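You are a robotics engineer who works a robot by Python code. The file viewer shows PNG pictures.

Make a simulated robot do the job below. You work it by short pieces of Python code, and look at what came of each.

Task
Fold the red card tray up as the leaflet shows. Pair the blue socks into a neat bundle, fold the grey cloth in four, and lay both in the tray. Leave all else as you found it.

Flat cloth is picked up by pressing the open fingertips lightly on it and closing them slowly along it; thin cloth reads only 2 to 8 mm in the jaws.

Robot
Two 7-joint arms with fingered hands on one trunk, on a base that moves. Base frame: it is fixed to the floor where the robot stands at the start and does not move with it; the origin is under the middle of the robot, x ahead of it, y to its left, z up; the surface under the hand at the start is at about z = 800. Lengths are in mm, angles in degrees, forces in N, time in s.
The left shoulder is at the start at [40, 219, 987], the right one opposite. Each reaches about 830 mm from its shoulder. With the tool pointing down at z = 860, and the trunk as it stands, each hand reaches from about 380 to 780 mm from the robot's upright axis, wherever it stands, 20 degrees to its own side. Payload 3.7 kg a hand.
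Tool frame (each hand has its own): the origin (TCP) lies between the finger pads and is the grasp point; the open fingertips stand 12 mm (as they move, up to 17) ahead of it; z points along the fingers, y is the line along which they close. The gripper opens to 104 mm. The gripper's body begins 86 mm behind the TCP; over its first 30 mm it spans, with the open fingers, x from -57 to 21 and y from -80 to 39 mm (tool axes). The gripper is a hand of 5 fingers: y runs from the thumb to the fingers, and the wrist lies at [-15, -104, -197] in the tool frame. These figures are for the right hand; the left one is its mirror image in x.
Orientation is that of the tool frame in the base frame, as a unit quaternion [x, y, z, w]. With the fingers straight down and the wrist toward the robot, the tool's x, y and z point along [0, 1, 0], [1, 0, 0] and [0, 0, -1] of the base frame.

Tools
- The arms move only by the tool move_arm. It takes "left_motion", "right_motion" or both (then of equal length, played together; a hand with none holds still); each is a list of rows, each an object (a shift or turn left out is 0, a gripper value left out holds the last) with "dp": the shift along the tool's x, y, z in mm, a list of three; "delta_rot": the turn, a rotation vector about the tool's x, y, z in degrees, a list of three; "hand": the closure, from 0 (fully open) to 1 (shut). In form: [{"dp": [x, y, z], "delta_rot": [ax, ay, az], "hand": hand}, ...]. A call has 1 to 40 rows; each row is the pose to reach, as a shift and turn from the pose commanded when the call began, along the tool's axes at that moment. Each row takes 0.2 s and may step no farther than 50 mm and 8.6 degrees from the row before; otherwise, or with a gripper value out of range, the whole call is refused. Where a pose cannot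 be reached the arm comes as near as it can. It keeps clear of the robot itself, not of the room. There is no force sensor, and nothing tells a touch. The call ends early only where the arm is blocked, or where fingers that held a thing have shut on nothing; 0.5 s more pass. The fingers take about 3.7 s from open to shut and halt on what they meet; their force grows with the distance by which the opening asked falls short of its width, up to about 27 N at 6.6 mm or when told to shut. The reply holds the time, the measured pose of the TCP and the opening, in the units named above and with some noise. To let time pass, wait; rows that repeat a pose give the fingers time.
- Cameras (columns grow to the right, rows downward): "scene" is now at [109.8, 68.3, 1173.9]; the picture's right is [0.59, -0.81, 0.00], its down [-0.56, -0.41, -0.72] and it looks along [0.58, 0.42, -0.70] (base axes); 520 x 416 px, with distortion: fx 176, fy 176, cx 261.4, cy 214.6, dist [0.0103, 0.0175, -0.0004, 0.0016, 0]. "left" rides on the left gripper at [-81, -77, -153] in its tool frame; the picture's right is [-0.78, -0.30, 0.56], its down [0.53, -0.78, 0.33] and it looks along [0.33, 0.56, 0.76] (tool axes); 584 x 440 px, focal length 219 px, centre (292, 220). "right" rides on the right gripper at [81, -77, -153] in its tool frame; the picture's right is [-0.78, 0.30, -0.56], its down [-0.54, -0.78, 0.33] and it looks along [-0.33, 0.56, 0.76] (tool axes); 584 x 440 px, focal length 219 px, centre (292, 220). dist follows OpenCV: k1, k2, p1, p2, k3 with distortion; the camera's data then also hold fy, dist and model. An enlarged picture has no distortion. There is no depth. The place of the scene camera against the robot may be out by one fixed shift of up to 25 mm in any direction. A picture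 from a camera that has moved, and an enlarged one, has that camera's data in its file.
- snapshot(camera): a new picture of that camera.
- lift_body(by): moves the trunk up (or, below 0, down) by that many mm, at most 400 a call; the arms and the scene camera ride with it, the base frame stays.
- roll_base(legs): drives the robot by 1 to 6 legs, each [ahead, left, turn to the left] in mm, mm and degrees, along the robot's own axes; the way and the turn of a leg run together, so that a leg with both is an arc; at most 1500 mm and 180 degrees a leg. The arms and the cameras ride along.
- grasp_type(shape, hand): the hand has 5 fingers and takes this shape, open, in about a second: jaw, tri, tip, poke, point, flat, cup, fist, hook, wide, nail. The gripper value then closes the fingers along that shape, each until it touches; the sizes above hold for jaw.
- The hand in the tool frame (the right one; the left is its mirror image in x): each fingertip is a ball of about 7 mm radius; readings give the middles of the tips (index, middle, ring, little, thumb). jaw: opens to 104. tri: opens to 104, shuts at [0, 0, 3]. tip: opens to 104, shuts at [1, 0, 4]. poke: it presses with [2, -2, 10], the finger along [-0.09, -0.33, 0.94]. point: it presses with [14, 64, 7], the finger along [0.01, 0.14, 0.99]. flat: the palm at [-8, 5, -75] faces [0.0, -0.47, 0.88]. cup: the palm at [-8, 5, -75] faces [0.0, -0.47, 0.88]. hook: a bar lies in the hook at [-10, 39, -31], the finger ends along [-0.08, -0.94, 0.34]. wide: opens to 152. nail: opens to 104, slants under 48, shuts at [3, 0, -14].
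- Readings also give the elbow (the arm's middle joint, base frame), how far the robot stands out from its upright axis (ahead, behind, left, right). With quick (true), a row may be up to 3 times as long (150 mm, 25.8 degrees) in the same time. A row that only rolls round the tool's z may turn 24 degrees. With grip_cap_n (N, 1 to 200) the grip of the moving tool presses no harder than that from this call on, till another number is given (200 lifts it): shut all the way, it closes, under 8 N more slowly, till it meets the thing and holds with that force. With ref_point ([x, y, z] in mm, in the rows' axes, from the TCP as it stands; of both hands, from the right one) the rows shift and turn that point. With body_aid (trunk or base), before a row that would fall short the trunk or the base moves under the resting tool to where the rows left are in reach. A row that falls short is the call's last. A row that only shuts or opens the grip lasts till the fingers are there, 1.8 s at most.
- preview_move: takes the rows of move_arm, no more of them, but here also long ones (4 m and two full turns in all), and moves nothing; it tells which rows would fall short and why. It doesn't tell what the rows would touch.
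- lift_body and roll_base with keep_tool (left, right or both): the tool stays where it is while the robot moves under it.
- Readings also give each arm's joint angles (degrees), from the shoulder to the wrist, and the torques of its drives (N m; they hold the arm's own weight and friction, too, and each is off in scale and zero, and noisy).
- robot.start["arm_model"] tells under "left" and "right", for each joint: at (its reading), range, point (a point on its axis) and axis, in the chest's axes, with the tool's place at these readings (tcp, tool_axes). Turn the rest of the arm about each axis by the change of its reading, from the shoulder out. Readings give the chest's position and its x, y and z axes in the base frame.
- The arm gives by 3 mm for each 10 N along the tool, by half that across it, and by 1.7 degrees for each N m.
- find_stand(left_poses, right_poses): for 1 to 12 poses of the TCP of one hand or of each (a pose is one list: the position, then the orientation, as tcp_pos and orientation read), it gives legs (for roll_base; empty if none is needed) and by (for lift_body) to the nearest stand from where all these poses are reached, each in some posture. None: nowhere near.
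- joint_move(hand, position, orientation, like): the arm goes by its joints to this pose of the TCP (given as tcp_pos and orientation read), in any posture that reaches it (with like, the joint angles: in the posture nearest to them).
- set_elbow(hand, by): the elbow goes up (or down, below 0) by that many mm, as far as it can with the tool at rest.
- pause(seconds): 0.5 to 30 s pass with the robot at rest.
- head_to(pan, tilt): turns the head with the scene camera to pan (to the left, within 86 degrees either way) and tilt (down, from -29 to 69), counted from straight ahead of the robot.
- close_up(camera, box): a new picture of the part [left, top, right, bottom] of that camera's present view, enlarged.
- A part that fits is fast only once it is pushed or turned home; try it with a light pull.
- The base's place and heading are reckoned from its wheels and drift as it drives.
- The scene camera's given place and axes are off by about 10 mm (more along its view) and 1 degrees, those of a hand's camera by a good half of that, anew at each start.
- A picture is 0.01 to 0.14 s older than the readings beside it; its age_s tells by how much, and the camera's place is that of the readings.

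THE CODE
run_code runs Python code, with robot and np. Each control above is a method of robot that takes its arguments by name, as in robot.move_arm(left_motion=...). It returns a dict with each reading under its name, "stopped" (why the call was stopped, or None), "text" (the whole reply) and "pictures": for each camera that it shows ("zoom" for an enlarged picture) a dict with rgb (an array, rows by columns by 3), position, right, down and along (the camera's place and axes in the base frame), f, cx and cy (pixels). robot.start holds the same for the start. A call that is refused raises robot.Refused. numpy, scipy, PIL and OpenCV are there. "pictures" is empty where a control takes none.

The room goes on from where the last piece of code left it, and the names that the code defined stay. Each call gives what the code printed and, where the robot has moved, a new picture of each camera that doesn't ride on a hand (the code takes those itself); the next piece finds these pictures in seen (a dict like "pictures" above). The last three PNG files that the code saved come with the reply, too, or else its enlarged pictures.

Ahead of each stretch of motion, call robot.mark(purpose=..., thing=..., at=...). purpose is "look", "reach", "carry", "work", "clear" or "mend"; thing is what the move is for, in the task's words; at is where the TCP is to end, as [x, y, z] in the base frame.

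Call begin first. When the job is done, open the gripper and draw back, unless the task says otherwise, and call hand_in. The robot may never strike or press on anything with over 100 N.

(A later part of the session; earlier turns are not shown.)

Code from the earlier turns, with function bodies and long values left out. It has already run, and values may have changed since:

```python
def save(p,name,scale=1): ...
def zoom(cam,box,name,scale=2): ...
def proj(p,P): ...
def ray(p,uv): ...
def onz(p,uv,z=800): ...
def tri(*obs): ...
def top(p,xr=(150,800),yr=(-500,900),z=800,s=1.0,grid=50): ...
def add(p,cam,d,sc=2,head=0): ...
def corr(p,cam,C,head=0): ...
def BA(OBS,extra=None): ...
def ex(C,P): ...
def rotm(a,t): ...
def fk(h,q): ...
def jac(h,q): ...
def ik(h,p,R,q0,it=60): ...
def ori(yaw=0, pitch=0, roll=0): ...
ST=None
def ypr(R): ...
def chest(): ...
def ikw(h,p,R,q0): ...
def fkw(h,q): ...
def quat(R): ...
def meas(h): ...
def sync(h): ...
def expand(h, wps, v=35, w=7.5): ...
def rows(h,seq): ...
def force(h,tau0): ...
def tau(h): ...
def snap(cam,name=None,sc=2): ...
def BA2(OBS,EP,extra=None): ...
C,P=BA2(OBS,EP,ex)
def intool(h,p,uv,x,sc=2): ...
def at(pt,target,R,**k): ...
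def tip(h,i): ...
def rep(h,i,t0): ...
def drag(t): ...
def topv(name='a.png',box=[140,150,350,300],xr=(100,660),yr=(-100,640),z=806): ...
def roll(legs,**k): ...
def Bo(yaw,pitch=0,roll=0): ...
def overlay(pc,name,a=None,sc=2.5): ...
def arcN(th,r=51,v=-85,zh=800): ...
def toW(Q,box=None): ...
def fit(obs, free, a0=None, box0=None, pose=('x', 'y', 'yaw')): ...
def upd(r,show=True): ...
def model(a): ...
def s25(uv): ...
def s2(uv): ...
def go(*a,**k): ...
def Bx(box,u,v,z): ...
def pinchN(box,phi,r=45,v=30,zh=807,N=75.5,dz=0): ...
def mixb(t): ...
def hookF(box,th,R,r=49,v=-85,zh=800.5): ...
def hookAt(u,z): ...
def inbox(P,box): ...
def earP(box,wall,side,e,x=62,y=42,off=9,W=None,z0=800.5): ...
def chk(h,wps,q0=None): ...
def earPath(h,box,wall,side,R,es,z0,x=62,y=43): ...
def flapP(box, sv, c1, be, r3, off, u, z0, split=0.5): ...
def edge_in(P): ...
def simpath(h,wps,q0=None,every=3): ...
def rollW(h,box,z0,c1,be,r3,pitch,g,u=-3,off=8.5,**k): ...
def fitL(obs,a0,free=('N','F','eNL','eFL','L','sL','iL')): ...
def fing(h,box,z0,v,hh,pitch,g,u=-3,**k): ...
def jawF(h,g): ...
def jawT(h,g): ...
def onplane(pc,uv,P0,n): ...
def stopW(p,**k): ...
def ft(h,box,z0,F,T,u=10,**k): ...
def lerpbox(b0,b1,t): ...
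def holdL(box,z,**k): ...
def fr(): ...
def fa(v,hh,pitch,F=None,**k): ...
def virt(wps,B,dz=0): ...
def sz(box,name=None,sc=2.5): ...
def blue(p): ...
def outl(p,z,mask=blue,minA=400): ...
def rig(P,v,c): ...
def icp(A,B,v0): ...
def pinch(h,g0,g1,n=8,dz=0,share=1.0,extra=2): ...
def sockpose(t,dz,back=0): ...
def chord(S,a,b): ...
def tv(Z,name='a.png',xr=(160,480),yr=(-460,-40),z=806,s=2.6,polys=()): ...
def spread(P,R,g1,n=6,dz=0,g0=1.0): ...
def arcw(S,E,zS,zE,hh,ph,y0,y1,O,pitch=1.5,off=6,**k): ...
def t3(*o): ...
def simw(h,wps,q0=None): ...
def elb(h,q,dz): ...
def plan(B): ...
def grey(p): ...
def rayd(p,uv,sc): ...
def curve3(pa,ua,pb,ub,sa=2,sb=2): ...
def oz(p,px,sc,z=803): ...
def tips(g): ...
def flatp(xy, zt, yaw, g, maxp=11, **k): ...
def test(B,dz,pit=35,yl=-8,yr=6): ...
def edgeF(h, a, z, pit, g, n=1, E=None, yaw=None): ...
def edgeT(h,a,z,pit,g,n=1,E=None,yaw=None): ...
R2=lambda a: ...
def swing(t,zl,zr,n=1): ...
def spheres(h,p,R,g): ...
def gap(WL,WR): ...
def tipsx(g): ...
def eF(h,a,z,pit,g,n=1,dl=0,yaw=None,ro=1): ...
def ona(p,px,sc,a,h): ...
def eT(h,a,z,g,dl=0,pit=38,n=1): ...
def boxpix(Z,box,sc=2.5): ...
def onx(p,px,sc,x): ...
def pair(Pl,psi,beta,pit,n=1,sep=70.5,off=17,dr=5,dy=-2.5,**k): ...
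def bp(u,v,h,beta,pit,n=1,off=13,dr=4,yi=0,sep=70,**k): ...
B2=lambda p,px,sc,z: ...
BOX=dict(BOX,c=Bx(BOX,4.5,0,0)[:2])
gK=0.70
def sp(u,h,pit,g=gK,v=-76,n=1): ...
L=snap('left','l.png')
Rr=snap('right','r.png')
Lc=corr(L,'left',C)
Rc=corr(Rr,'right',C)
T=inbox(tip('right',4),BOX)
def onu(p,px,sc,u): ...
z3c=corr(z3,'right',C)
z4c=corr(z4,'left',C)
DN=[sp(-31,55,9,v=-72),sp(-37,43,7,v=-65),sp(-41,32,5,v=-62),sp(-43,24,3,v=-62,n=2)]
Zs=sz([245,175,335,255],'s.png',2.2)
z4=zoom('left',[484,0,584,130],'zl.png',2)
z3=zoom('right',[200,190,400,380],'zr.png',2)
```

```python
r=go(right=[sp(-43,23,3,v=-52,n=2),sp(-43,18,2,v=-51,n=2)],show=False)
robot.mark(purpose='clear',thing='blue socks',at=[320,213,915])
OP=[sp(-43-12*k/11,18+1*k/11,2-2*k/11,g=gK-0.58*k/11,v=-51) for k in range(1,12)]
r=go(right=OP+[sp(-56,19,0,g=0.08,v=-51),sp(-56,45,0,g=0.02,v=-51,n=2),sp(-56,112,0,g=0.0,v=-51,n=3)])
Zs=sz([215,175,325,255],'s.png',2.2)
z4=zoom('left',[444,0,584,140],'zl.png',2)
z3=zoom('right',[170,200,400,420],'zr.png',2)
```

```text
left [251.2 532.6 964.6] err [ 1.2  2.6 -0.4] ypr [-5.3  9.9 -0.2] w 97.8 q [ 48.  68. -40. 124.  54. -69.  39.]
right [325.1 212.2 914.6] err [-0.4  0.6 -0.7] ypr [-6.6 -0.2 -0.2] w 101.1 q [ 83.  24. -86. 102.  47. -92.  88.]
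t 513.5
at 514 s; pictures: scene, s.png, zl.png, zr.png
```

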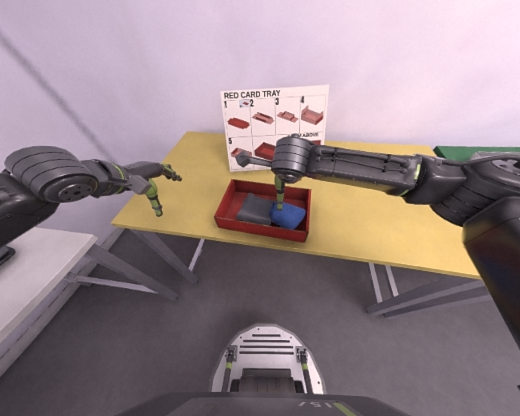

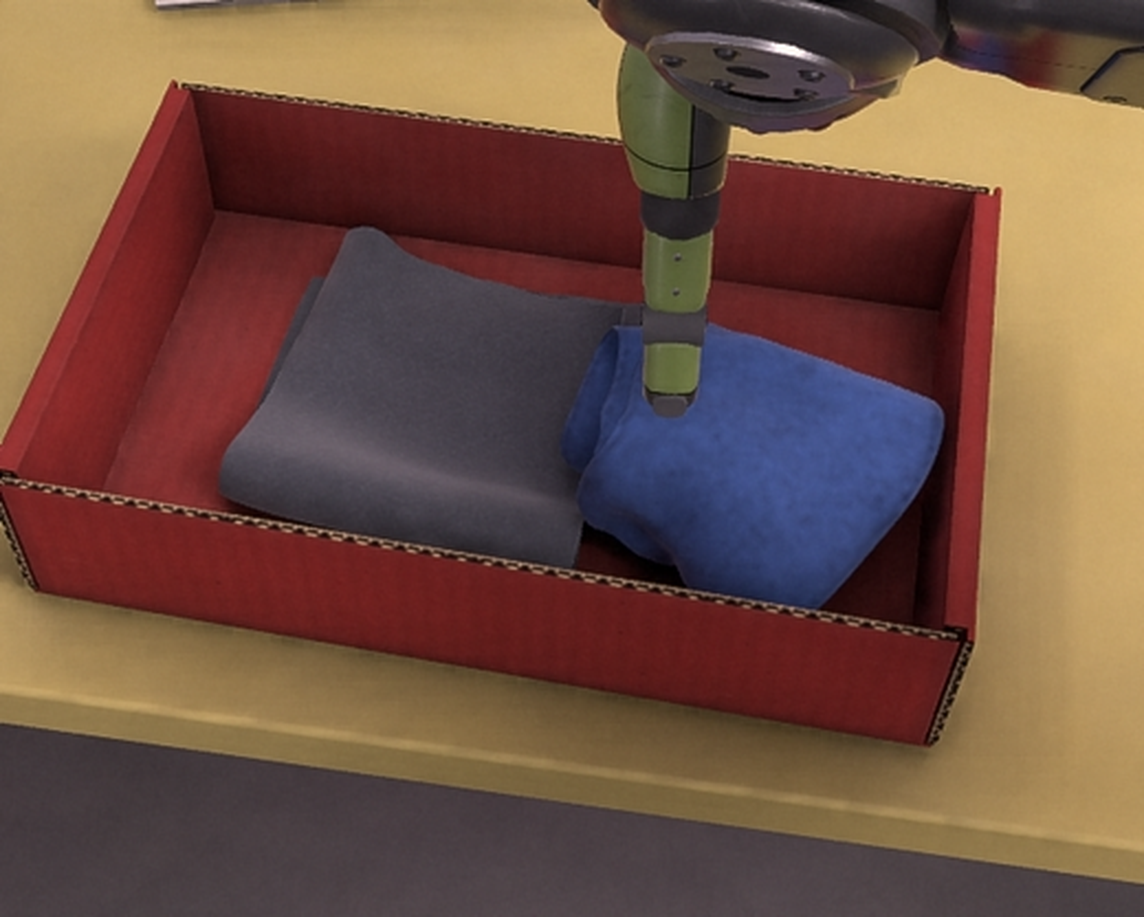

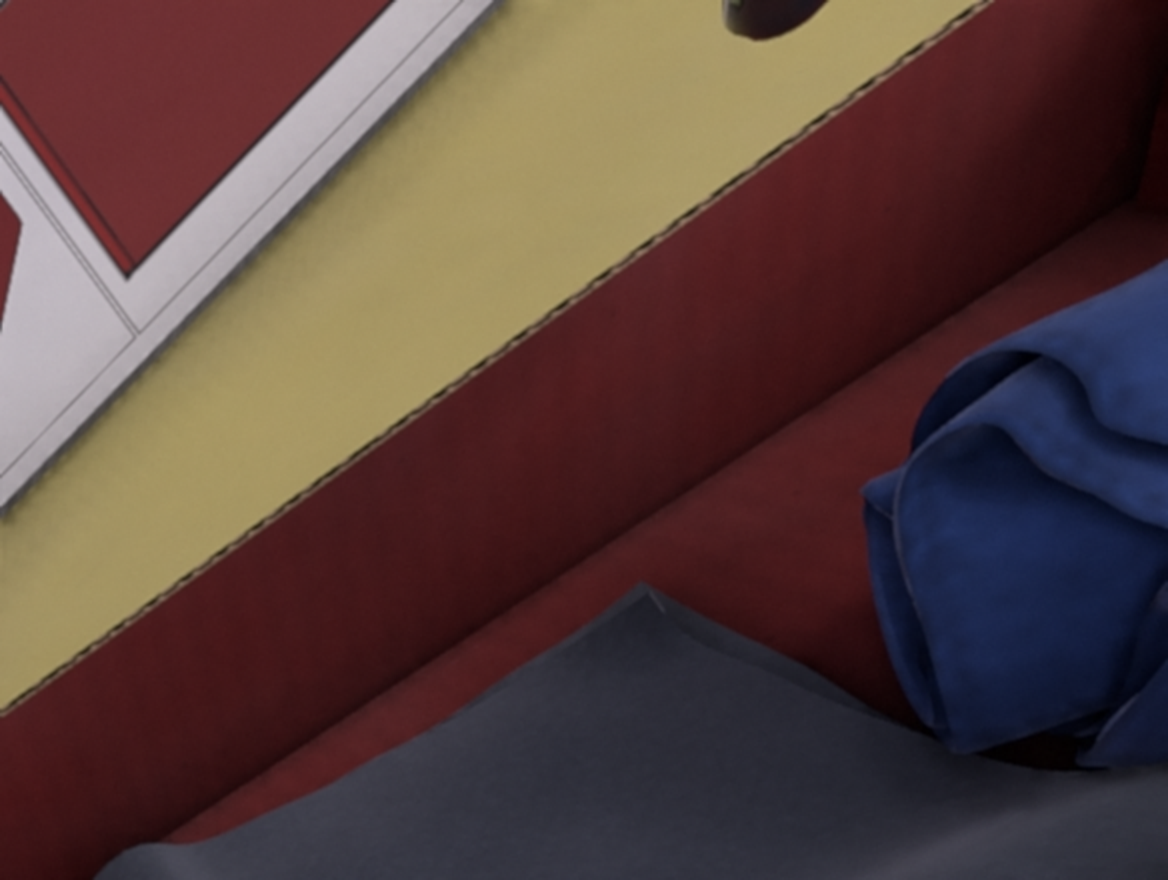

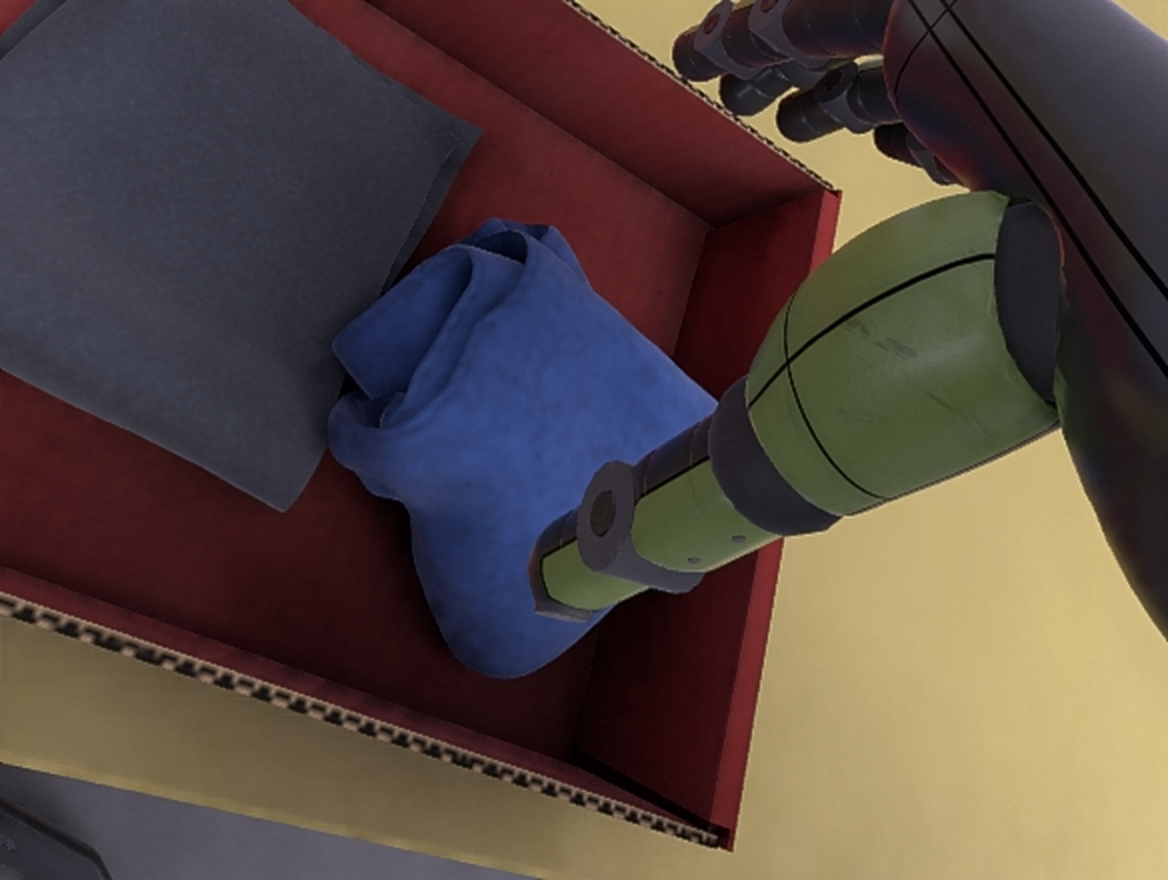

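```python
z3c=corr(z3,'right',C); z4c=corr(z4,'left',C)
print('bundle top',inbox(t3((Zs,(618,327),2.2),(z3c,(470,245),2),(z4c,(985,425),2)),BOX),'left tip',inbox(t3((Zs,(564,450),2.2),(z3c,(332,345),2)),BOX))
robot.mark(purpose='clear',thing='blue socks',at=[265,-20,975])
r=go(right=[dict(p=np.array([318,190,950.]),R=ori(-5,2),g=0,n=2),dict(p=np.array([265,-20,975.]),R=ori(8,8),g=0,n=7)])
Zf=sz([208,165,322,252],'t.png',2.4)
Rr=snap('right','r.png')
S=snap('scene','sc.png',2.4)
print('leaflet',[oz(corr(S,'scene',C,head=ST['robot x, y, heading'][2]),p,1,802) for p in[(230,171),(323,166)]])
```

```text
bundle top [  4.9 -29.3 868. ] left tip [-22.8 -16.4 831. ]
left [251.3 531.4 964.9] err [ 1.3  1.4 -0.1] ypr [-5.3  9.9 -0.2] w 97.8 q [ 48.  68. -40. 124.  55. -69.  39.]
right [264.8 -19.2 975.1] err [-0.2  0.8  0.1] ypr [7.8 7.9 0. ] w 101.1 q [ 86.  78. -81. 132.  56. -68.  58.]
t 517.2
leaflet [array([558.9, 439.3]), array([619.2,  19.1])]
at 518 s; pictures: scene, t.png, r.png, sc.png
```

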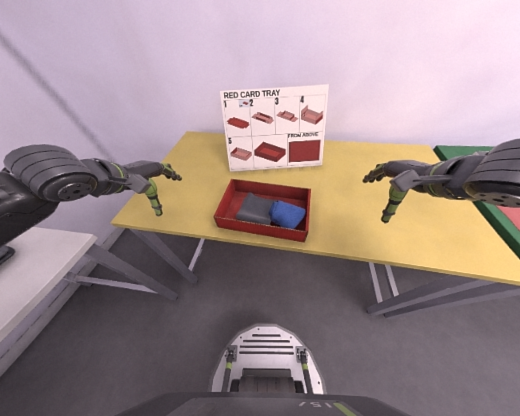

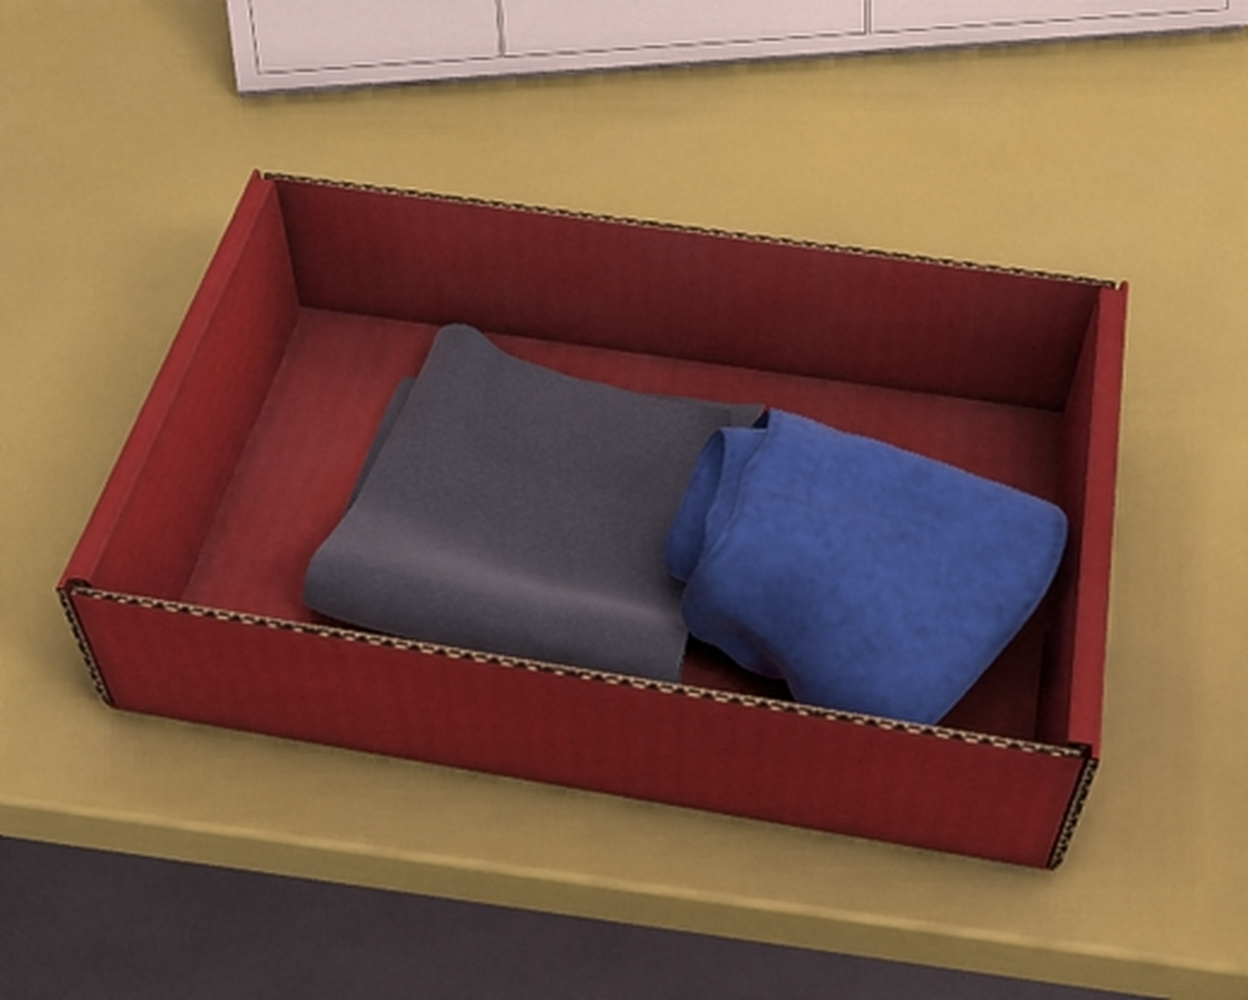

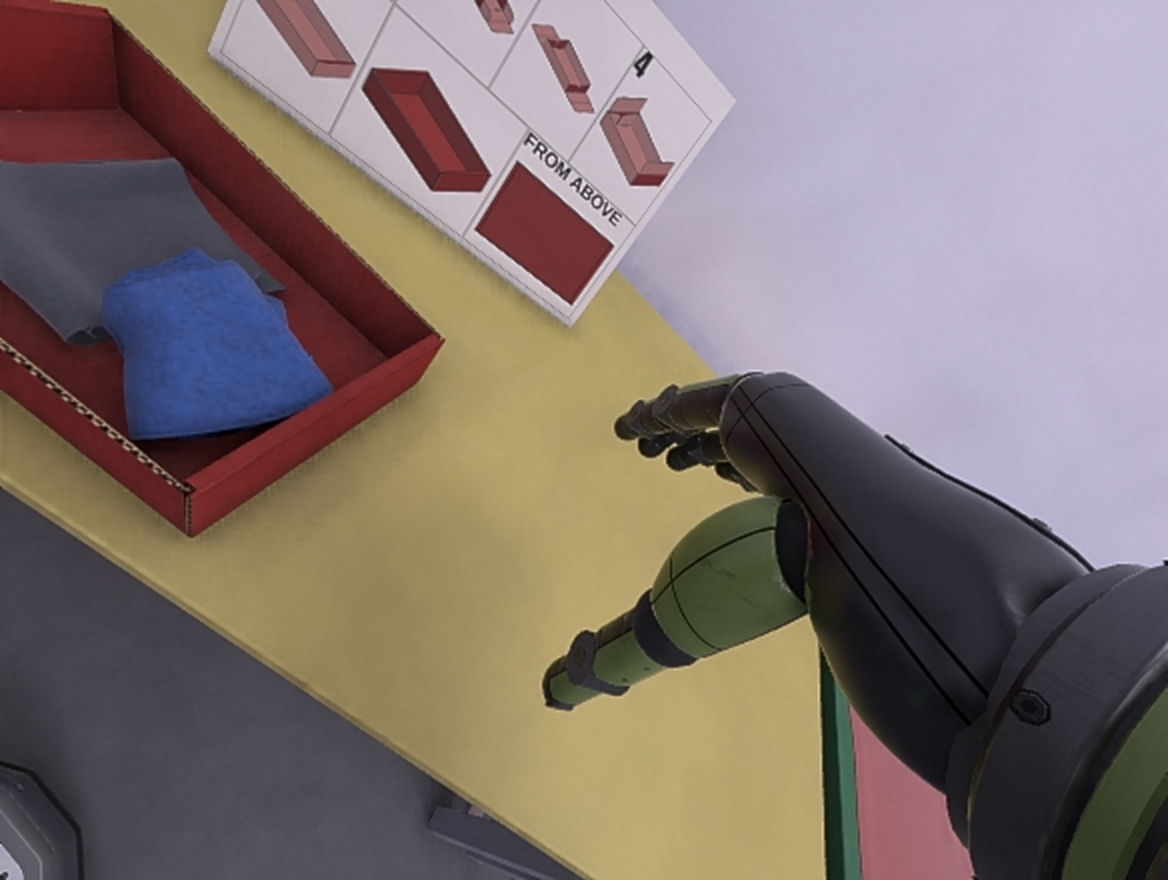

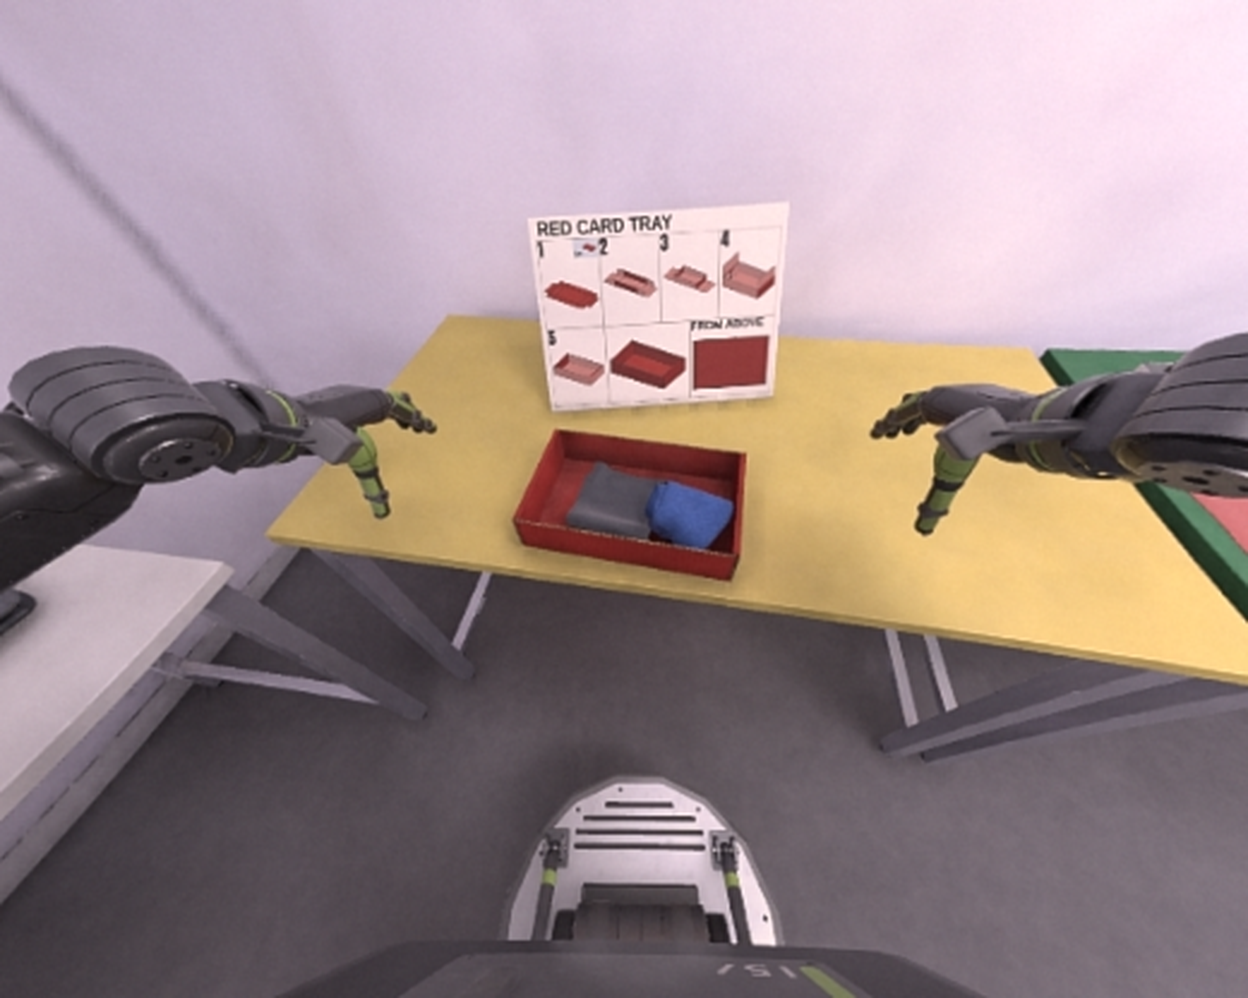

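```python
z5=zoom('right',[0,60,200,240],'zr.png',2)
z6=zoom('left',[350,30,584,260],'zl.png',2)
```

```text
at 520 s; pictures: zr.png, zl.png
```

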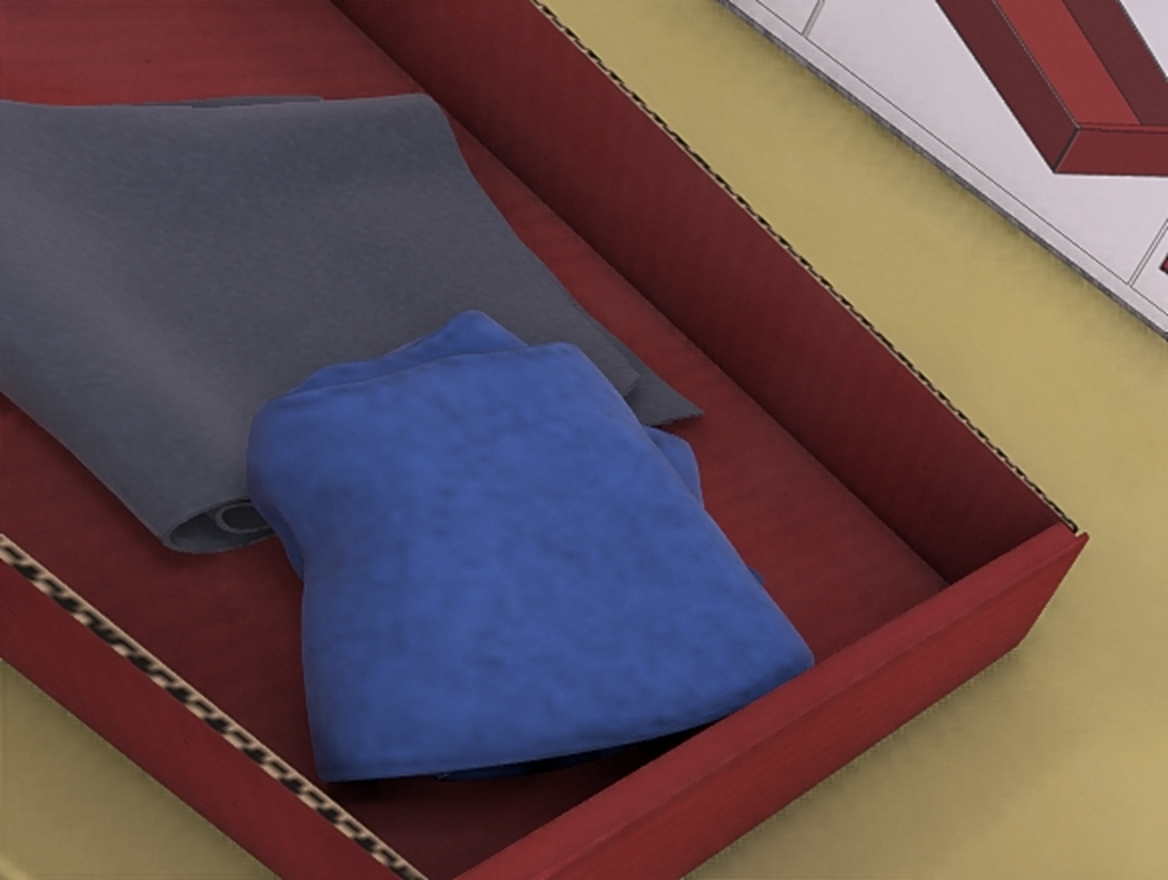

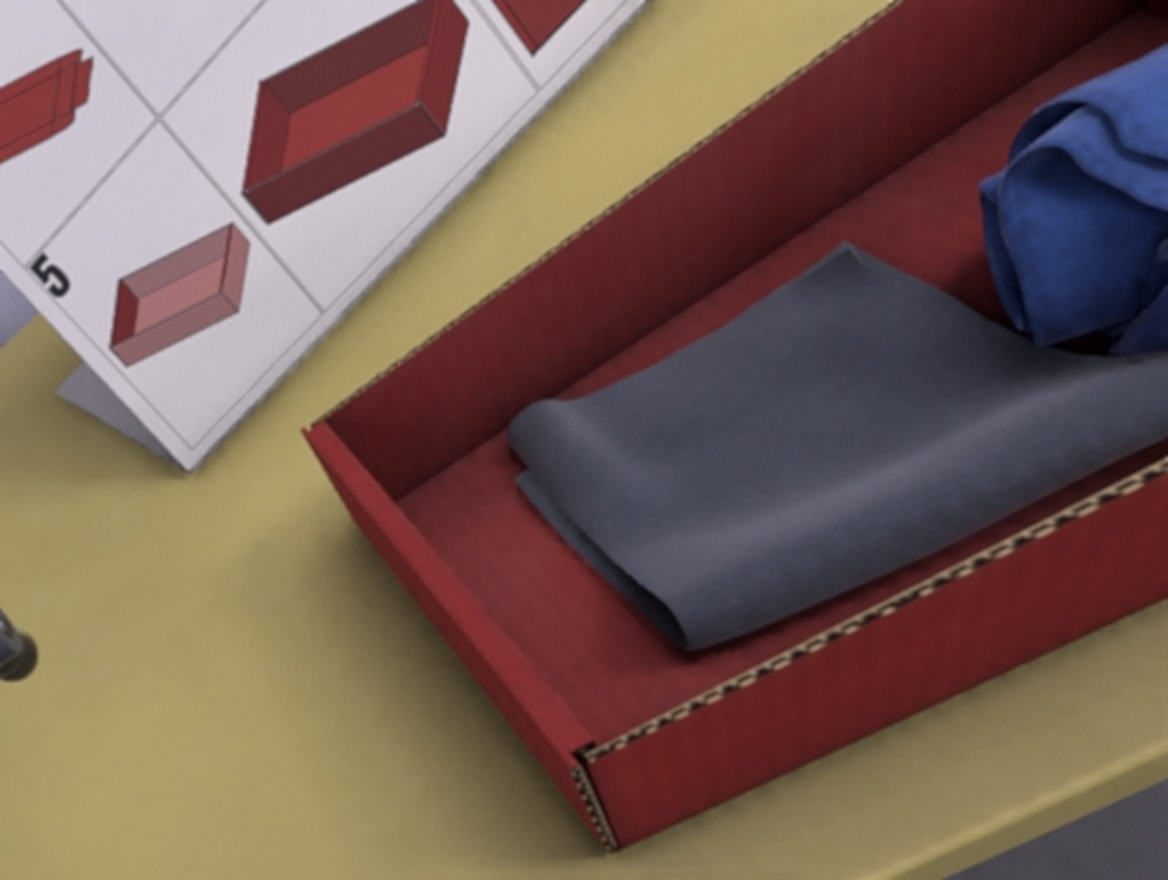

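Request:
hand_in()

```text
Handed in.
```

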